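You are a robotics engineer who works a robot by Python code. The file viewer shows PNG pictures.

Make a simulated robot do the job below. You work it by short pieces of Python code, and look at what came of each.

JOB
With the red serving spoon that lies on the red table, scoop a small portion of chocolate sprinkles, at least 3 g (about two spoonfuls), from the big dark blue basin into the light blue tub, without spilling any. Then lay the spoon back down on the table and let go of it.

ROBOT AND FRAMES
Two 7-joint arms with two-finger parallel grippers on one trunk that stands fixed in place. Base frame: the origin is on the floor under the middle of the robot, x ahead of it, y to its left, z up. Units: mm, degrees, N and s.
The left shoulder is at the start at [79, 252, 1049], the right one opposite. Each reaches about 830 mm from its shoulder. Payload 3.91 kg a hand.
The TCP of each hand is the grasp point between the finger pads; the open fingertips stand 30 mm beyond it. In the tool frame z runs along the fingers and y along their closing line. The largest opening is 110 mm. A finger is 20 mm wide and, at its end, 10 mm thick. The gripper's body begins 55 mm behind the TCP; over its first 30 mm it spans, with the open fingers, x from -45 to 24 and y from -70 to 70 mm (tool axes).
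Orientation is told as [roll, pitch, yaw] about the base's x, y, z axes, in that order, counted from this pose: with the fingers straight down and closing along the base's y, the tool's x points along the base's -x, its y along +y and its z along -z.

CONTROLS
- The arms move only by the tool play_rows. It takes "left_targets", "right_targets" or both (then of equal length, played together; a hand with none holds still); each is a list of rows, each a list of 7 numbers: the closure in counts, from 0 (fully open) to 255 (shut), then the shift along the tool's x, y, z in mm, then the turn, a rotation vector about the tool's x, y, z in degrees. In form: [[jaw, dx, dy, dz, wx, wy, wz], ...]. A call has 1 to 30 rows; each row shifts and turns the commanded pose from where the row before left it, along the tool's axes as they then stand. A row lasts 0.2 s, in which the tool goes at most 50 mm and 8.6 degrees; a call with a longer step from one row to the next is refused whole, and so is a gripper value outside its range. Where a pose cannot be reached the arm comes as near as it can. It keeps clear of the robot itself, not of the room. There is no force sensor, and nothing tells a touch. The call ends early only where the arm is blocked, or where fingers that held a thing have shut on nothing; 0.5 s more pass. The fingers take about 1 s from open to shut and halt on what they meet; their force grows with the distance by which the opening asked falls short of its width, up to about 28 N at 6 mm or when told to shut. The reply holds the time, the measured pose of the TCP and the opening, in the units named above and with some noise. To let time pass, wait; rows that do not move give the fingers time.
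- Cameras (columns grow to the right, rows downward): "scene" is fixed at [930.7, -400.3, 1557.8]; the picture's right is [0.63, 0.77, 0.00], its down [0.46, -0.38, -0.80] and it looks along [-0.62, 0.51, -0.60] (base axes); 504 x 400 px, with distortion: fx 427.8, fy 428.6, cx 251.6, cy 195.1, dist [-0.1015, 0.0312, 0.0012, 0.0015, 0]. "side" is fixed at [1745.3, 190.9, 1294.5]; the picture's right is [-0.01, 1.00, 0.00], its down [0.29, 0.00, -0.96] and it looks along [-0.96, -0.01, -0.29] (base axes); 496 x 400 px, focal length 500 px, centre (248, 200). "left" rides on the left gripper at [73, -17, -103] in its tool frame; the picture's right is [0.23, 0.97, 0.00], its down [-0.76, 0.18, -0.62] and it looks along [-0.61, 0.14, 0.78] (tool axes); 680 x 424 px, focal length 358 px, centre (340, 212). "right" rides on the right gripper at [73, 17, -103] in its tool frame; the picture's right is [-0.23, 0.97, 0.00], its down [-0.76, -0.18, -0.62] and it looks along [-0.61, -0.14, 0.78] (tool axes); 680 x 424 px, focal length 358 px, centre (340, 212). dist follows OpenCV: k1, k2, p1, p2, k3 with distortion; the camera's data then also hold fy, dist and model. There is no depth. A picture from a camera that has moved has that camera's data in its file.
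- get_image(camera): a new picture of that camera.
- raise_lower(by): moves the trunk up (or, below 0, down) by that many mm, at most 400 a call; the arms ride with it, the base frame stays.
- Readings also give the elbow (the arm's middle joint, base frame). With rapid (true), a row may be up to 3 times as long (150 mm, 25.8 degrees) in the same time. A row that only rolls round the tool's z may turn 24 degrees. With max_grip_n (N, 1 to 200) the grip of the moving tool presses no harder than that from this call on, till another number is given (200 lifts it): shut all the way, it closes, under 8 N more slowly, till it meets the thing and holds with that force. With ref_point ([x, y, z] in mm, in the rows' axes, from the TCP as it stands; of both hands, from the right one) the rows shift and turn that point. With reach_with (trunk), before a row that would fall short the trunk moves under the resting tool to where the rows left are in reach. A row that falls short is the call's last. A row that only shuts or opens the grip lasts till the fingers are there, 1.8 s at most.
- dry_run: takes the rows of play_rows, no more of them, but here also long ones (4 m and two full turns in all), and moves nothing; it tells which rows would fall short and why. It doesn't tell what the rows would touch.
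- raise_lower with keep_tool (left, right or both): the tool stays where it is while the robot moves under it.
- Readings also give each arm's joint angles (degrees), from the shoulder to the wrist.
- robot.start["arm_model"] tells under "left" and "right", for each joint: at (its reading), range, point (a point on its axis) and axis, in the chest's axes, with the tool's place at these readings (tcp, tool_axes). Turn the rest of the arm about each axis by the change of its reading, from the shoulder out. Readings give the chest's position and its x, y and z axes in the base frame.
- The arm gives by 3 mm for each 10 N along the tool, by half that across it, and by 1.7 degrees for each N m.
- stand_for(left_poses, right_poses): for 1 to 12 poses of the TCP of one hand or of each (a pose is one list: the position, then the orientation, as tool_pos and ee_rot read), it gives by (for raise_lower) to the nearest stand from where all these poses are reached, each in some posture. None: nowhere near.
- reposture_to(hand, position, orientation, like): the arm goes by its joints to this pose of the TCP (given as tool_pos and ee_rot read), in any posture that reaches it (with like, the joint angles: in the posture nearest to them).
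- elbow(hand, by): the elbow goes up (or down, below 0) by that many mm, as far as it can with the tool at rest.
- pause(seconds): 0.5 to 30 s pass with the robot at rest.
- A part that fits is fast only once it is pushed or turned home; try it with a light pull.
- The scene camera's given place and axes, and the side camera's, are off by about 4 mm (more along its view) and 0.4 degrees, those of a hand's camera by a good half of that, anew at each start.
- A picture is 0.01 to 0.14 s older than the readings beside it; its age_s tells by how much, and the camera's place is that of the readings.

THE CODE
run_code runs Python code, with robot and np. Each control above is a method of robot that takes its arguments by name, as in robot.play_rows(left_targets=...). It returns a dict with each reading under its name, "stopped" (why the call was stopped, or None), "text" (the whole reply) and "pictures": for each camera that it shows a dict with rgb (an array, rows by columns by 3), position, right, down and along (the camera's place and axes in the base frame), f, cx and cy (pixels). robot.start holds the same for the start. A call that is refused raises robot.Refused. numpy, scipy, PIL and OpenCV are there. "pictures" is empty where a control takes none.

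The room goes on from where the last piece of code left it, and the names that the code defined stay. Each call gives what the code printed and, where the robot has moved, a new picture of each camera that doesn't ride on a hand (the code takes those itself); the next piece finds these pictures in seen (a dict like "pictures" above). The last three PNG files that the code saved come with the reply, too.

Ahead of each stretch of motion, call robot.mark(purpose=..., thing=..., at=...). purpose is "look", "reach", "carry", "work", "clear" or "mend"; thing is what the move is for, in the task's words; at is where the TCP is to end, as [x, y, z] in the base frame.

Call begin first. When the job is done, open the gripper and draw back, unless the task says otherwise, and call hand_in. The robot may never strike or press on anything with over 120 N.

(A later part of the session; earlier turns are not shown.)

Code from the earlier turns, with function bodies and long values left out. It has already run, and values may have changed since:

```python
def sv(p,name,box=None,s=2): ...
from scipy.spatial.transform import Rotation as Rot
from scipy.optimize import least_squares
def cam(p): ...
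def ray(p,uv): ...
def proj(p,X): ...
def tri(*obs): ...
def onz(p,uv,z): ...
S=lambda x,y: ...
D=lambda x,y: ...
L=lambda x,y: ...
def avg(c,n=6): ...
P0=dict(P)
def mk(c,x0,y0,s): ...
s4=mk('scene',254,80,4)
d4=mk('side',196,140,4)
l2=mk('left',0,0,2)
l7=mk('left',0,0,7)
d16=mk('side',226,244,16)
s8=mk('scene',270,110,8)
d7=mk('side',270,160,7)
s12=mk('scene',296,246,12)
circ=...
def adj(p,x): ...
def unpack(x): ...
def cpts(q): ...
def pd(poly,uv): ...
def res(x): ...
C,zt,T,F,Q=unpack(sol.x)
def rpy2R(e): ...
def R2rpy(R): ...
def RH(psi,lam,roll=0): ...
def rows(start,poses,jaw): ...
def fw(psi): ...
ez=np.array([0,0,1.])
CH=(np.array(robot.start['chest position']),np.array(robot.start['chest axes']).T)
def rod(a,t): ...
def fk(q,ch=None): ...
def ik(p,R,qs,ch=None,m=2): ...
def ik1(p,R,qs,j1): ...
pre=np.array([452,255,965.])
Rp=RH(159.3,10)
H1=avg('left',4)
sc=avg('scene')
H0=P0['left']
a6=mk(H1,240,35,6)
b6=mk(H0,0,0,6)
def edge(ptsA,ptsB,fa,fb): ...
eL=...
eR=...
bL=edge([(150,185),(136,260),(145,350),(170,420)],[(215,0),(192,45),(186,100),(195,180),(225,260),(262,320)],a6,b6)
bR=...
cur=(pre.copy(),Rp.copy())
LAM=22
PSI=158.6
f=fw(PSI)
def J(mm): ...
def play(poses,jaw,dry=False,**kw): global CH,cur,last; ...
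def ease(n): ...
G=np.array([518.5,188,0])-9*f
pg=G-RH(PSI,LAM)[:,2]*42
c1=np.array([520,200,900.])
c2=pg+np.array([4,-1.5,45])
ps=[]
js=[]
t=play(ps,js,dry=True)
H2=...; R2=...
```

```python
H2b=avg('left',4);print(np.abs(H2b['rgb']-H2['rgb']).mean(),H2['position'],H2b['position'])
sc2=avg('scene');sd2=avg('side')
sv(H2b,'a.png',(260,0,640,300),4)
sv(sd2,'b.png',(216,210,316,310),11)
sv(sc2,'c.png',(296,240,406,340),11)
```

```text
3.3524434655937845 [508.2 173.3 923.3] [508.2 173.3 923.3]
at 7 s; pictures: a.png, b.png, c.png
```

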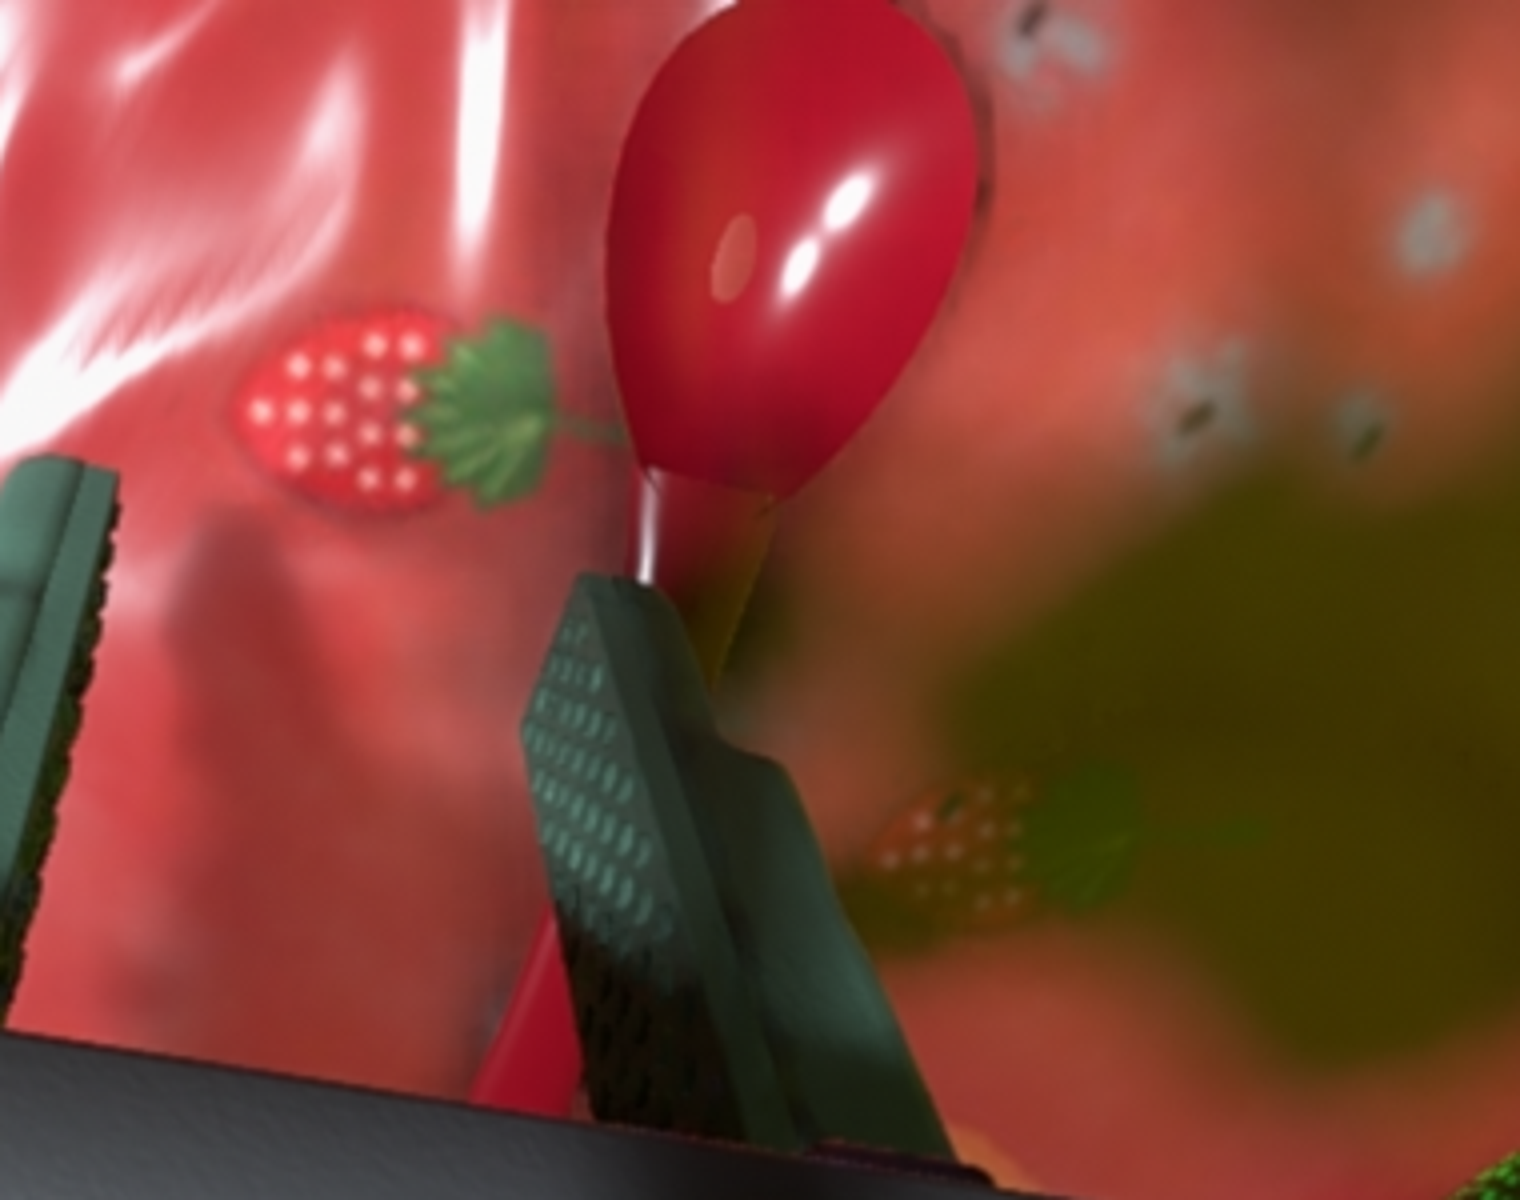

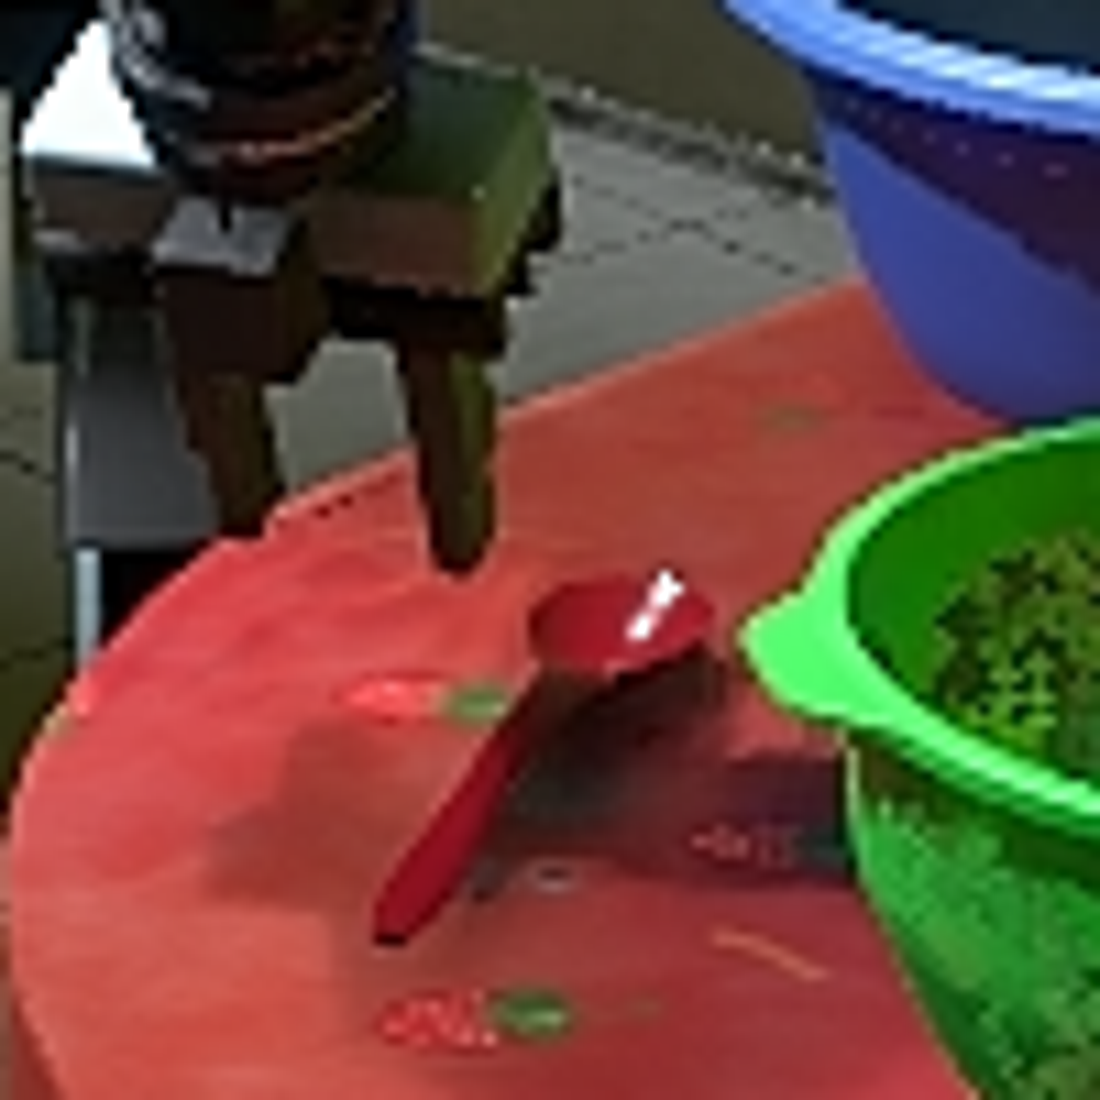

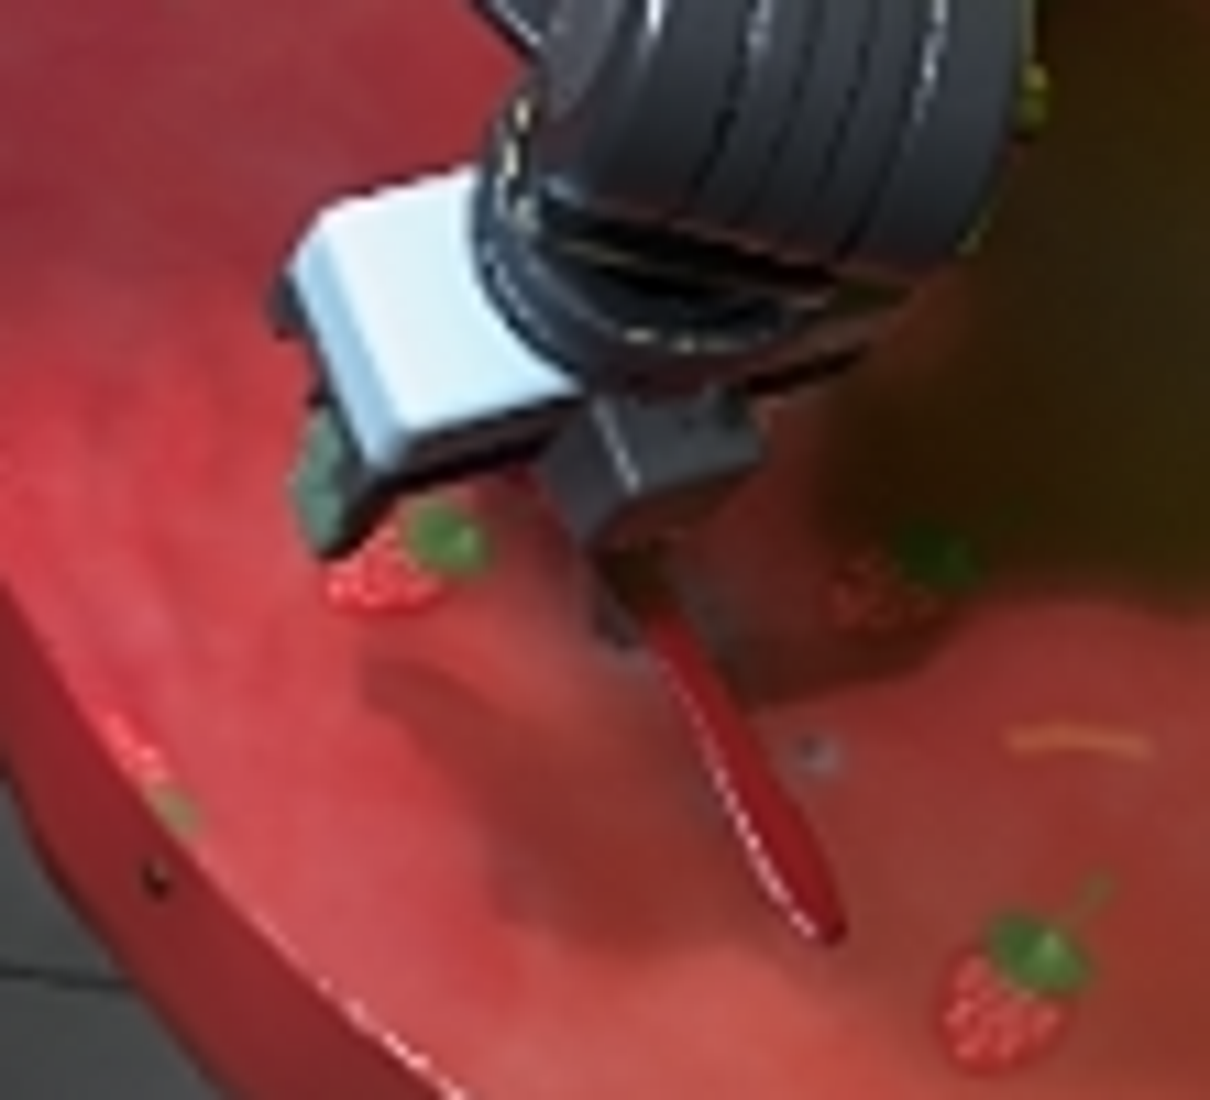

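```python
V0={'scene':P0['scene'],'side':P0['side'],'left':H0,'h1':H1,'h2':H2b}
TP={'left':(np.array([383.7,465,992.7]),rpy2R([0,0,.1])),'h1':(np.array([452,255.1,965.]),rpy2R([-.1,9.8,-20.6])),'h2':(np.array(R2['left_tool_pos']),rpy2R(R2['left_ee_rot']))}
for k in TP: print(k,TP[k][1].T@(V0[k]['position']-TP[k][0]),(TP[k][1].T@V0[k]['along']).round(4).tolist())
A6=mk('h1',240,35,6);B6=mk('left',0,0,6);C4=mk('h2',260,0,4);C2=mk('h2',0,0,2);A2=mk('h1',0,0,2);d11=mk('side',216,210,11);s11=mk('scene',296,240,11)
tablepts=[[s12(490,513),d16(537,480),l7(557,685),A6(352,700),C4(490,413)],
[s12(592,467),d16(693,490),B6(641,652),A6(508,712)],
[s12(517,431),B6(598,554),A6(465,621)],
[s12(446,262),d16(785,342),B6(703,344),A6(570,346)],
[s12(733,600),d16(665,603),A6(521,930)],
[s12(817,798),d16(515,727),A6(418,1152)],
[s12(884,743),d16(648,727),A6(527,1138)],
[s12(597,245),B6(904,480),A6(765,421),C4(1031,19)],
[s12(634,319),B6(857,581),A6(719,552)],
[s12(849,335),A6(924,712),C4(1198,417)],[A6(1068,732),C4(1367,441)],[A6(743,993),C4(953,805)],[A6(696,1031),C4(888,860)],[A6(1106,582),C4(1430,236),s12(873,217)],
[A6(288,746),C4(405,480),B6(413,608)],
[s4(490,855),d4(352,586)],[s4(530,1010),d4(240,651)],[s4(714,1002),d4(397,710)],[s4(560,909),d4(360,627),A2(741,490)],
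[s8(310,995),d7(130,615)],[s4(542,638),l2(636,262),A2(1098,183)]]
free={'hend':[s12(580,853),d16(210,648),B6(262,882),A6(149,1099)],'neck':[s12(316,362),d16(483,294),B6(325,350),A6(251,470)],'hend2':[s11(828,937),d11(393,932)]}
def tp(k,v): return TP[k][0]+TP[k][1]@np.array(v,float)
known=[([383.7,465-60,962.7],[s8(722,385),d7(412,102)]),([383.7,465+60,962.7],[s8(945,262),d7(716,104)]),(tp('h2',[-10,27,30]),[d11(455,573)]),(tp('h2',[-10,-27,30]),[d11(240,538),s11(330,553)])]
fing=[('left',[10,-55,30],l2(401,197)),('left',[-10,-55,30],l2(403,287)),('left',[10,55,30],l2(963,320)),('left',[-10,55,30],l2(923,390)),('h2',[10,22.1,30],C4(580,573)),('h2',[-10,22.1,30],C4(521,727)),('h2',[10,-22.1,30],C4(120,473))]
circ['b_out']+= [A2(*q) for q in [(918,0),(1000,50),(1100,82),(1200,89),(1300,72)]]
def adjh(k,x):
    Rt=TP[k][1];return adj(V0[k],np.r_[Rt@x[:3],Rt@x[3:]])
def unpack(x):
    C={'scene':adj(V0['scene'],x[:6]),'side':adj(V0['side'],x[6:12])}
    for k in TP: C[k]=adjh(k,x[12:18])
    i=18;zt=x[i];i+=1
    T=x[i:i+2*len(tablepts)].reshape(-1,2);i+=2*len(tablepts)
    F={k:x[i+3*j:i+3*j+3] for j,k in enumerate(free)};i+=3*len(free)
    Q={k:x[i+4*j:i+4*j+4] for j,k in enumerate(circ)}
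    return C,zt,T,F,Q
cams=['scene','side','left','h1']
def res2(x,w):
    C=unpack(x)[0]
    return np.r_[res(x),np.concatenate([w*(proj(C[k],tp(k,v))[0]-o[1]) for k,v,o in fing])]
x0=np.r_[np.zeros(18),724,np.concatenate([onz(V0[o[0][0]],o[0][1],724)[:2] for o in tablepts]),585,162,726,472,205,738,640,200,726,np.concatenate([Q[k] for k in circ])]
for w in [0.001,.7]:
    sol=least_squares(res2,x0,loss='soft_l1',args=(w,),max_nfev=40);C,zt,T,F,Q=unpack(sol.x);x0=sol.x
    print(sol.x[:18].reshape(3,6),zt,F,Q,np.sqrt(np.mean(sol.fun**2)),sol.fun[-14:]/w,sep='\n')
    zn=F['neck'][2]
    nl,nr=onz(C['h2'],C4(646,467)[1],zn),onz(C['h2'],C4(780,500)[1],zn);print('neck2',nl,nr,np.linalg.norm(nl-nr))
    print('h',[onz(C['h2'],C4(*q)[1],zn+dz) for q,dz in [((630,570),2),((720,680),1),((550,910),-5),((470,1100),-9),((572,1110),-10)]])
```

```text
left [  70.63  -15.88 -103.1 ] [-0.6073, 0.1417, 0.7817]
h1 [  73.53  -15.77 -103.57] [-0.6062, 0.1429, 0.7823]
h2 [  74.01  -16.09 -105.59] [-0.607, 0.1402, 0.7822]
[[-2.25  2.   -3.24 -0.49 -0.23 -0.14]
 [ 1.53 -1.85 -0.03  0.11  0.07 -0.18]
 [-3.62  0.03  3.14  0.05 -0.26  0.42]]
721.2236111651
{'hend': array([588.52, 158.44, 723.41]), 'neck': array([474.21, 204.51, 735.01]), 'hend2': array([644.2 , 189.72, 723.42])}
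{'b_in': array([283.  , 435.14, 845.82, 141.8 ]), 'b_out': array([282.62, 433.96, 841.62, 156.17]), 'b_step': array([282.6 , 434.15, 815.79, 134.21]), 't_rim': array([294.54, 723.02, 855.94,  99.33]), 'pile': array([285.15, 434.75, 737.83,  98.25]), 'teal': array([529.1 , 630.98, 812.91, 150.39]), 'green': array([718.84, 382.63, 834.26, 109.95])}
0.7892597800271082
[  1.6   -9.07   1.42  -5.47  -1.44 -11.26  -2.22  -6.88  -4.66  -6.08
  -4.42  -4.13   1.97  -3.58]
neck2 [527.22 226.84 735.01] [534.33 243.78 735.01] 18.378035974719673
h [array([539.39, 222.9 , 737.01]), array([556.05, 233.67, 736.01]), array([586.12, 208.43, 730.01]), array([615.62, 193.44, 726.01]), array([621.16, 208.81, 725.01])]
[[-3.91  3.54 -3.79 -0.6  -0.2  -0.14]
 [ 0.51 -1.02 -0.26  0.09  0.04 -0.15]
 [-2.59 -0.33  6.05  0.05 -0.24  0.48]]
719.5278795040839
{'hend': array([586.21, 158.64, 721.54]), 'neck': array([472.21, 204.79, 733.32]), 'hend2': array([642.11, 189.74, 721.82])}
{'b_in': array([281.53, 434.77, 844.37, 141.39]), 'b_out': array([281.33, 433.6 , 839.79, 155.77]), 'b_step': array([281.63, 433.91, 814.94, 133.26]), 't_rim': array([293.27, 721.64, 854.41,  99.45]), 'pile': array([283.44, 434.31, 736.1 ,  98.51]), 'teal': array([527.36, 629.66, 811.27, 149.82]), 'green': array([716.98, 382.72, 832.79, 109.97])}
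0.8694383935553099
[ 0.42 -2.86  0.4   0.75  0.6  -5.31 -0.51 -0.97 -3.51 -0.16 -3.46  1.75
  1.91  2.44]
neck2 [525.07 227.   733.32] [532.18 243.87 733.32] 18.3117317186104
h [array([537.2 , 223.06, 735.32]), array([553.81, 233.77, 734.32]), array([583.75, 208.59, 728.32]), array([613.13, 193.63, 724.32]), array([618.66, 208.93, 723.32])]
at 7 s; pictures: none, as the robot has not moved
```

```python
for i in range(3):
    g=robot.get_image(camera='left');print(g['text'][:400])
Vrep=dict(V0)
mR=np.mean([TP[k][1].T@np.c_[V0[k]['right'],V0[k]['down'],V0[k]['along']] for k in TP],0);mR=Rot.from_matrix(mR).as_matrix()
Vtcp=dict(V0)
for k in TP:
    q=dict(V0[k]);q['position']=tp(k,[73,-17,-103]);M=TP[k][1]@mR;q['right'],q['down'],q['along']=M.T;Vtcp[k]=q
NE=18+2
def unpack(x):
    C={'scene':adj(V0['scene'],x[:6]),'side':adj(V0['side'],x[6:12])}
    e=x[-NE:]
    for j,k in enumerate(TP): C[k+'0']=adjh(k,x[12:18]);C[k]=adj(C[k+'0'],e[6*j:6*j+6])
    i=18;zt=x[i];i+=1
    T=x[i:i+2*len(tablepts)].reshape(-1,2);i+=2*len(tablepts)
    F={k:x[i+3*j:i+3*j+3] for j,k in enumerate(free)};i+=3*len(free)
    Q={k:x[i+4*j:i+4*j+4] for j,k in enumerate(circ)}
    return C,zt,T,F,Q
ct=dict(H0);ct['position']=np.array([73,-17,-103.]);ct['right'],ct['down'],ct['along']=mR.T
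def res3(x,sp):
    e=x[-NE:];c=adj(ct,x[12:18])
    return np.r_[res(x),(e[:18].reshape(3,6)/[sp,sp,sp,.1,.1,.1]).ravel(),e[18]/1.,e[19]/1.,np.concatenate([(proj(c,np.array(v)+[np.sign(v[0])*e[18],0,e[19]])[0]-o[1]) for k,v,o in fing])]
xs=np.r_[x0,np.zeros(NE)]
for V0,sp in [(Vrep,1.5),(Vtcp,.6)]:
    sol=least_squares(res3,xs,loss='soft_l1',f_scale=1.5,args=(sp,),max_nfev=25);C,zt,T,F,Q=unpack(sol.x)
    print(sol.x[:18].reshape(3,6),sol.x[-NE:],zt,F,Q,sol.cost,sol.fun[-14:],sep='\n')
    zn=F['neck'][2]
    nl,nr=onz(C['h2'],C4(646,467)[1],zn),onz(C['h2'],C4(780,500)[1],zn);print('neck2',(nl+nr)/2,np.linalg.norm(nl-nr))
    print('tcp by cam',C['h2']['position']-TP['h2'][1]@(ct['position']+sol.x[12:15]),'\n')
```

```text
taken
taken
taken
[[-1.04  1.82 -3.25 -0.45 -0.36  0.1 ]
 [ 2.36  0.08 -0.36  0.15  0.03 -0.07]
 [-5.2   0.14  4.46  0.13 -0.01 -0.04]]
[-2.25 -0.91  0.63 -0.05  0.01  0.07 -0.04 -1.5   0.83  0.01 -0.   -0.03
  0.43 -0.29 -0.8  -0.03  0.01 -0.03 -0.8  -2.04]
719.4359325177144
{'hend': array([589.17, 158.68, 721.56]), 'neck': array([474.54, 203.75, 733.36]), 'hend2': array([644.49, 189.87, 721.79])}
{'b_in': array([281.55, 433.66, 844.16, 141.89]), 'b_out': array([281.42, 432.26, 839.63, 156.45]), 'b_step': array([280.5 , 432.21, 813.86, 134.9 ]), 't_rim': array([290.14, 723.17, 853.36,  99.94]), 'pile': array([284.03, 433.11, 737.12,  97.22]), 'teal': array([526.22, 631.92, 810.49, 150.76]), 'green': array([717.98, 383.32, 832.6 , 109.97])}
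66.63617555897298
[ 0.56  0.36 -0.01  0.21 -0.12 -0.41  0.17  0.63 -0.98 -0.42 -0.82 -0.54
  1.68  0.24]
neck2 [530.9  235.1  733.36] 18.298088285356826
tcp by cam [541.99 178.44 799.68] 

[[-0.88  1.36 -3.2  -0.47 -0.33  0.09]
 [ 3.02 -0.17 -0.37  0.15  0.03 -0.07]
 [-5.27 -0.    3.51  0.09  0.03 -0.08]]
[-0.13 -0.18 -0.01 -0.06 -0.01  0.1  -0.24 -0.2   0.13  0.01  0.04  0.
  0.17  0.15  0.1   0.    0.01 -0.08 -0.79 -2.89]
718.8804335723597
{'hend': array([588.74, 158.45, 720.98]), 'neck': array([474.1 , 203.52, 732.93]), 'hend2': array([644.13, 189.61, 721.26])}
{'b_in': array([281.14, 433.5 , 843.91, 142.01]), 'b_out': array([280.92, 432.1 , 839.37, 156.65]), 'b_step': array([279.88, 432.01, 813.4 , 135.22]), 't_rim': array([289.84, 723.5 , 853.02,  99.92]), 'pile': array([283.47, 432.99, 736.72,  97.31]), 'teal': array([526.02, 632.09, 810.2 , 151.01]), 'green': array([717.81, 383.17, 832.2 , 110.07])}
66.56610451947073
[ 0.62  0.34  0.01  0.2  -0.23 -0.38  0.06  0.66 -1.01 -0.4  -0.87 -0.51
  1.73  0.25]
neck2 [530.51 234.74 732.93] 18.268845315443752
tcp by cam [541.37 178.05 797.8 ]
at 7 s; pictures: none, as the robot has not moved
```

```python
XM=sol.x[12:18].copy();XS=sol.x[:6].copy();XD=sol.x[6:12].copy();CT=adj(ct,XM)
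def hand(n=4):
    p=avg('left',n);t=np.array(last['left_tool_pos']);R=rpy2R(last['left_ee_rot'])
    p['position']=t+R@CT['position']
    for k in ['right','down','along']: p[k]=R@CT[k]
    return p
scene=lambda n=6:adj(avg('scene',n),XS)
side=lambda n=6:adj(avg('side',n),XD)
PSI=158.4;f=fw(PSI);NECK=np.array([530.5,234.7,733.])
G=NECK-(52+8.3)*f;G[2]=752.5;RG=RH(PSI,LAM);print(G)
def bez(a,b,c,d,s): return (1-s)**3*a+3*s*(1-s)**2*b+3*s*s*(1-s)*c+s**3*d
ps=[(bez(cur[0],np.array([575,208,799.]),G+np.array([3,0,45]),G,s),RG) for s in ease(9)]
print(np.array([p for p,R in ps]))
t=play(ps,J(45),dry=True)
if 'short' not in t:
    robot.mark(purpose='reach',thing='red serving spoon',at=G.tolist())
    play(ps,J(45));H3=hand();sv(H3,'a.png',None,2);sd=side();sv(sd,'b.png',(216,210,316,310),10)
    for z in [733]:
        print(2*proj(H3,[G+8.3*f+(z-G[2])*ez,NECK]))
```

```text
[586.57 212.5  752.5 ]
[[544.91 181.88 798.04]
 [553.3  188.83 798.14]
 [563.77 196.95 797.54]
 [573.64 203.94 794.96]
 [581.06 208.7  789.07]
 [585.33 211.25 779.44]
 [586.86 212.25 767.54]
 [586.81 212.49 756.98]
 [586.57 212.5  752.5 ]]
n 9 max step 13.3 0.2
every row is in reach
n 9 max step 13.3 0.2
stopped None t 9.2 pos [585.5 213.5 753.1] err [-1.07  1.    0.6 ] [ 0.01  0.   -0.28] open 44.2 [115.4, 20.9, -99.5, 57.6, 96.4, -97.2, 15.4] [398.1, 341.8, 1003.3]
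[[682.25 321.75]
 [746.99  29.47]]
at 9 s; pictures: scene, side, a.png, b.png
```

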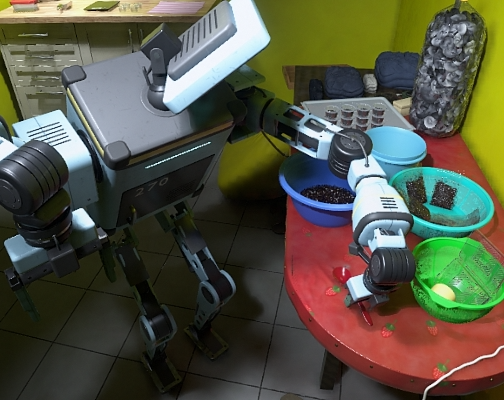

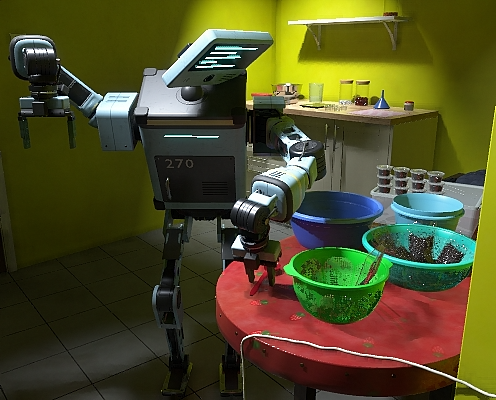

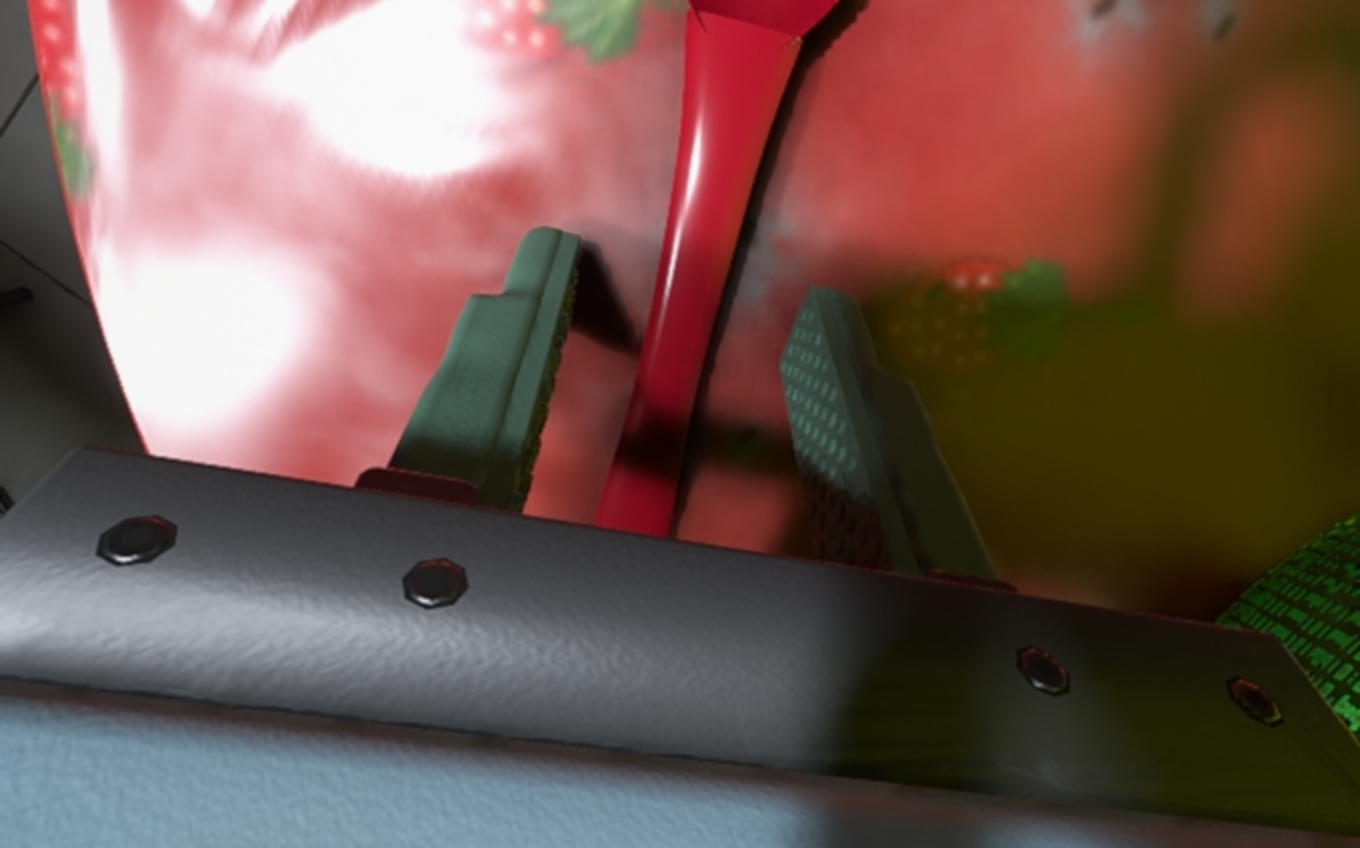

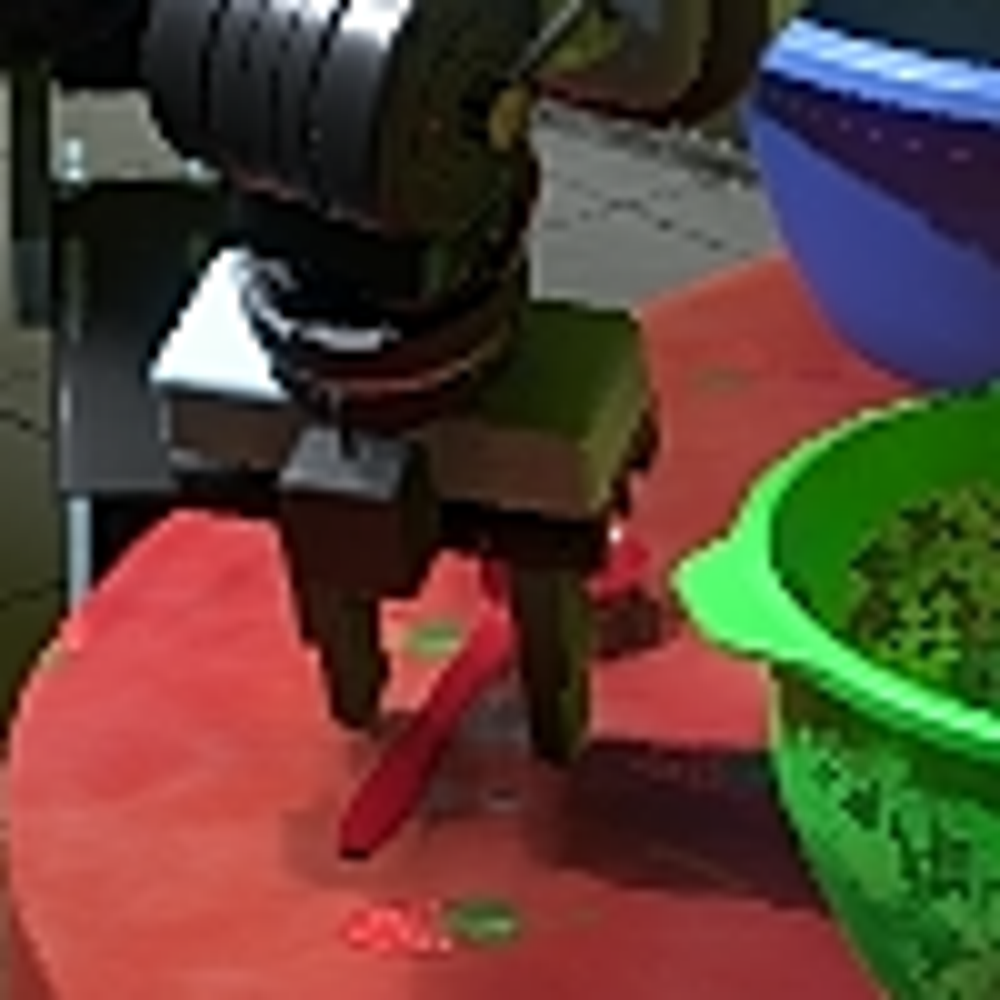

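```python
h3=mk(H3,0,0,2);h2=mk(C['h2'],260,0,4);h1=mk(C['h1'],240,35,6)
print(tri(h3(1103,8),h2(1198,417),h1(924,712)),tri(h3(1224,26),h2(1367,441),h1(1068,732)))
print(tri(h3(1103,8),h2(1198,417)),tri(h3(1224,26),h2(1367,441)))
print(tri(h3(691,9),h2(646,467)),tri(h3(803,37),h2(780,500)))
for z in (733,735): print(np.linalg.norm(onz(*h3(691,9),z)-onz(*h3(803,37),z)))
```

```text
(array([534.13, 307.92, 719.62]), [array([0.1, 0.1]), array([-0.1, -0.2]), array([-0.3, -0.1])]) (array([541.09, 332.31, 720.63]), [array([-0.2,  0.4]), array([ 0.6, -0.6]), array([-0.6, -0. ])])
(array([534.15, 307.48, 720.22]), [array([ 0.1, -0. ]), array([-0.1,  0. ])]) (array([541.12, 330.54, 722.69]), [array([-0.3, -0. ]), array([0.4, 0. ])])
(array([526.74, 224.84, 737.27]), [array([ 0.2, -0.1]), array([-0.3,  0.2])]) (array([533.38, 243.2 , 735.21]), [array([-1.2,  0.6]), array([ 1.7, -0.9])])
20.142623579824477
19.8500382980804
at 9 s; pictures: none, as the robot has not moved
```

```python
G=G-1.0*ez
robot.mark(purpose='reach',thing='red serving spoon',at=G.tolist())
play([(G,RG),(G,RG)],[J(25),255])
H4=hand();sv(H4,'a.png',None,2);sd=side();sv(sd,'b.png',(216,210,316,310),10);RGR=last
```

```text
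n 2 max step 1.0 0.0
stopped None t 10.1 pos [587.3 212.7 751. ] err [ 0.73  0.2  -0.5 ] [ 0.01  0.   -0.28] open 12.0 [115.3, 20.9, -99.5, 57.5, 96.3, -97.1, 15.3] [398.1, 341.8, 1003.3]
at 10 s; pictures: scene, side, a.png, b.png
```

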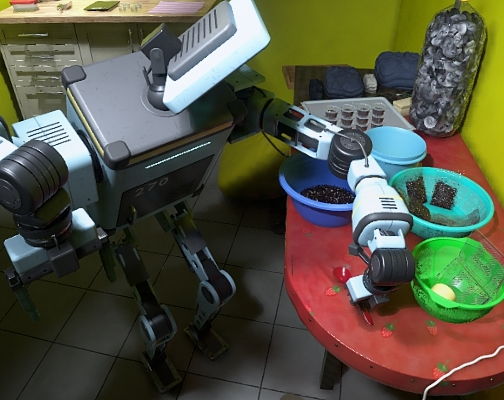

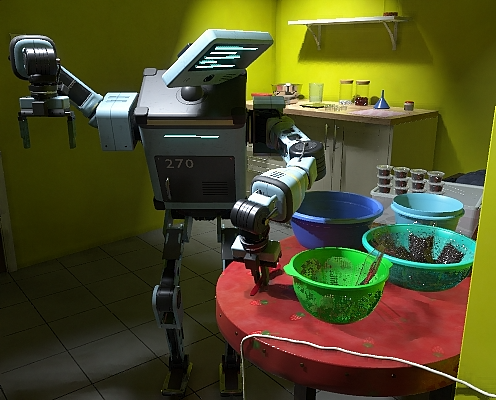

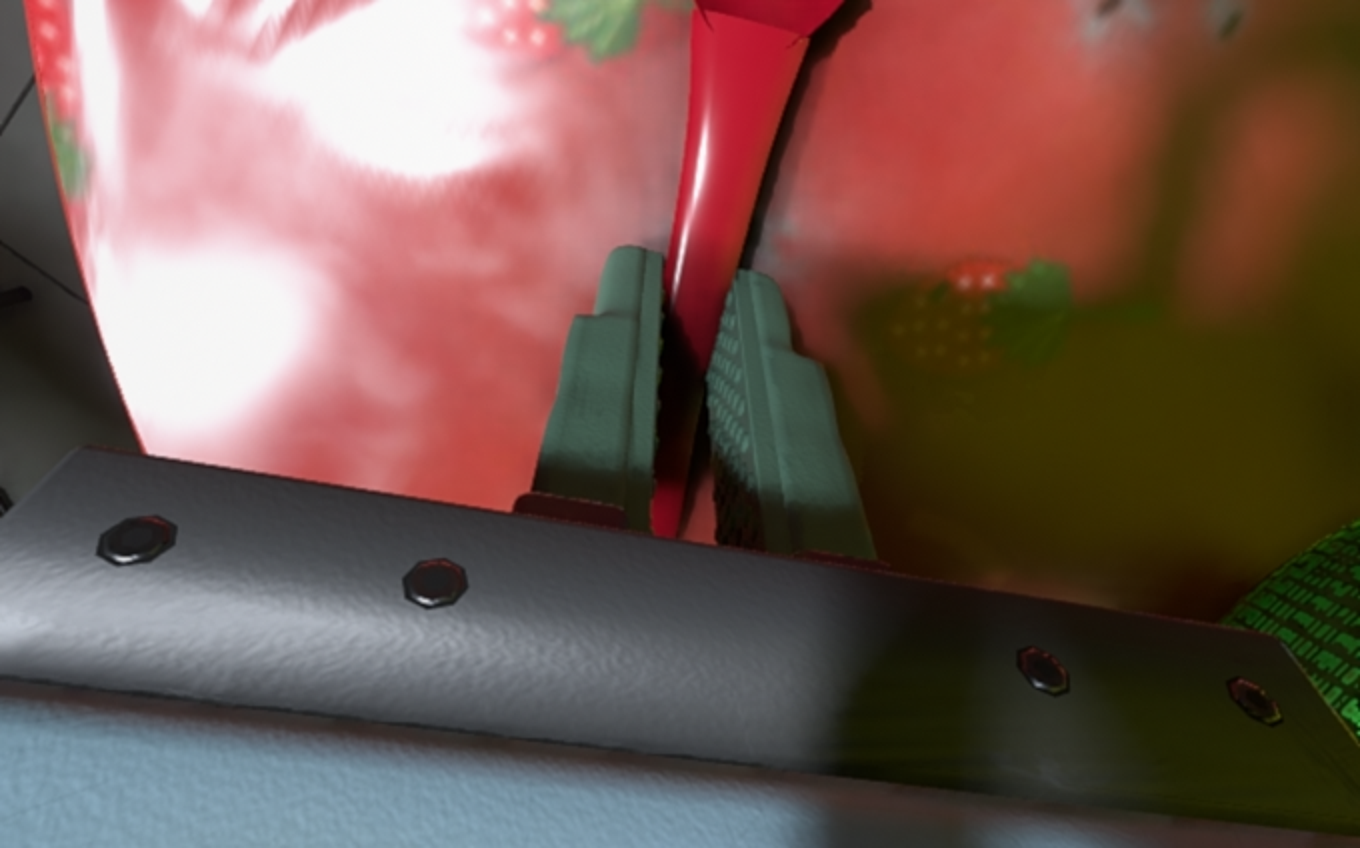

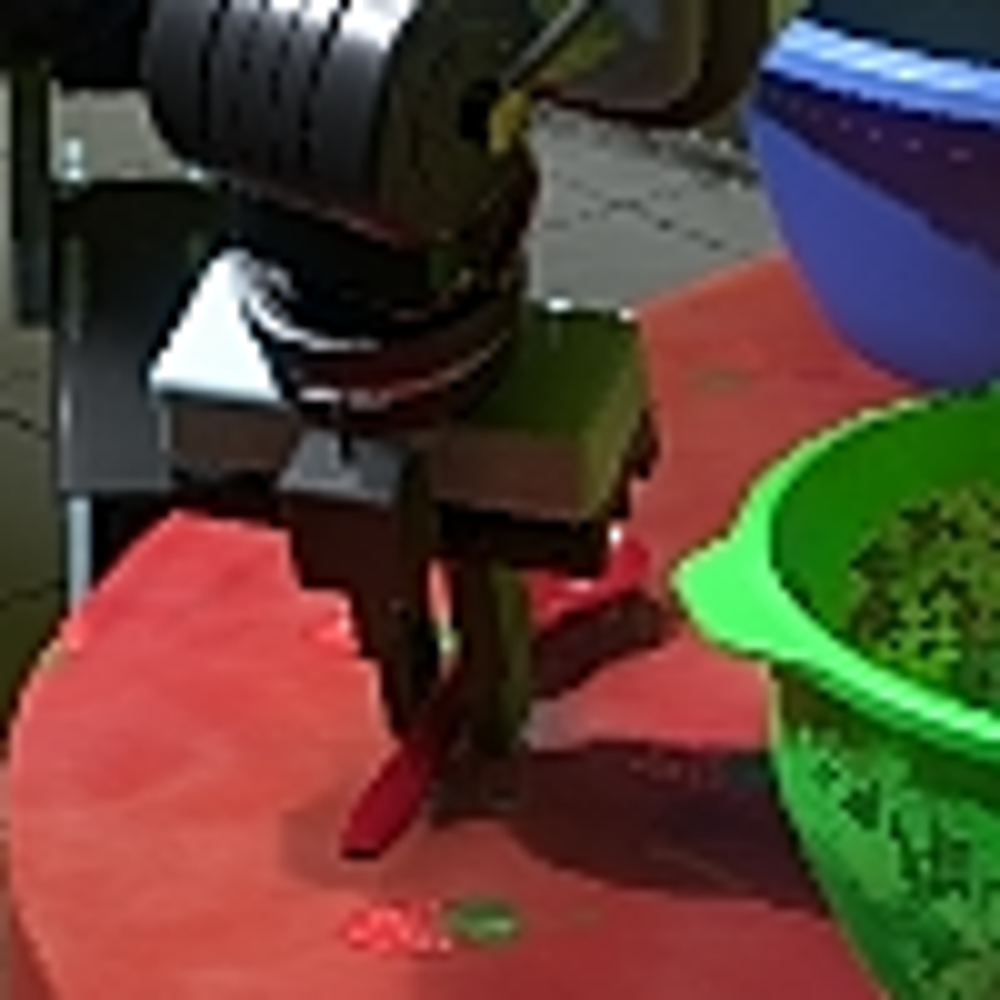

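```python
B=np.array([281.,433,0]);TU=np.array([290.,723.3,0])
E=B-68*f+905*ez
ps=[(bez(G,G+np.array([0,0,150.]),np.array([500,290,925.]),E,s),RG) for s in ease(15)]
for p,R in ps:
    tip=p+117*f;print(p.round(),'tip r',np.linalg.norm((tip-B)[:2]).round(),'bottom z',(p[2]-33).round())
t=play(ps,255,dry=True)
if 'short' not in t:
    robot.mark(purpose='carry',thing='red serving spoon',at=E.tolist())
    play(ps,255);H5=hand();sv(H5,'a.png',None,2);sd=side();sv(sd,'b.png',(270,120,410,250),8);sc=scene();sv(sc,'c.png',(270,110,420,240),8)
```

```text
[587. 213. 757.] tip r 265.0 bottom z 724.0
[586. 213. 772.] tip r 264.0 bottom z 739.0
[584. 215. 794.] tip r 261.0 bottom z 761.0
[579. 219. 819.] tip r 254.0 bottom z 786.0
[569. 227. 844.] tip r 242.0 bottom z 811.0
[555. 240. 866.] tip r 223.0 bottom z 833.0
[536. 256. 885.] tip r 198.0 bottom z 852.0
[511. 277. 898.] tip r 166.0 bottom z 865.0
[482. 300. 906.] tip r 129.0 bottom z 873.0
[451. 325. 910.] tip r 89.0 bottom z 877.0
[420. 350. 911.] tip r 50.0 bottom z 878.0
[391. 373. 910.] tip r 17.0 bottom z 877.0
[366. 391. 908.] tip r 23.0 bottom z 875.0
[350. 403. 906.] tip r 42.0 bottom z 873.0
[344. 408. 905.] tip r 49.0 bottom z 872.0
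n 15 max step 40.1 0.0
every row is in reach
n 15 max step 40.1 0.0
stopped None t 13.6 pos [343.4 408.9 904.7] err [-0.82  0.93 -0.3 ] [ 0.01  0.   -0.28] open 12.0 [142.4, 79.2, -105.3, 123.4, 103.8, -111.5, 24.1] [170.0, 571.5, 1070.2]
at 14 s; pictures: scene, side, a.png, b.png, c.png
```

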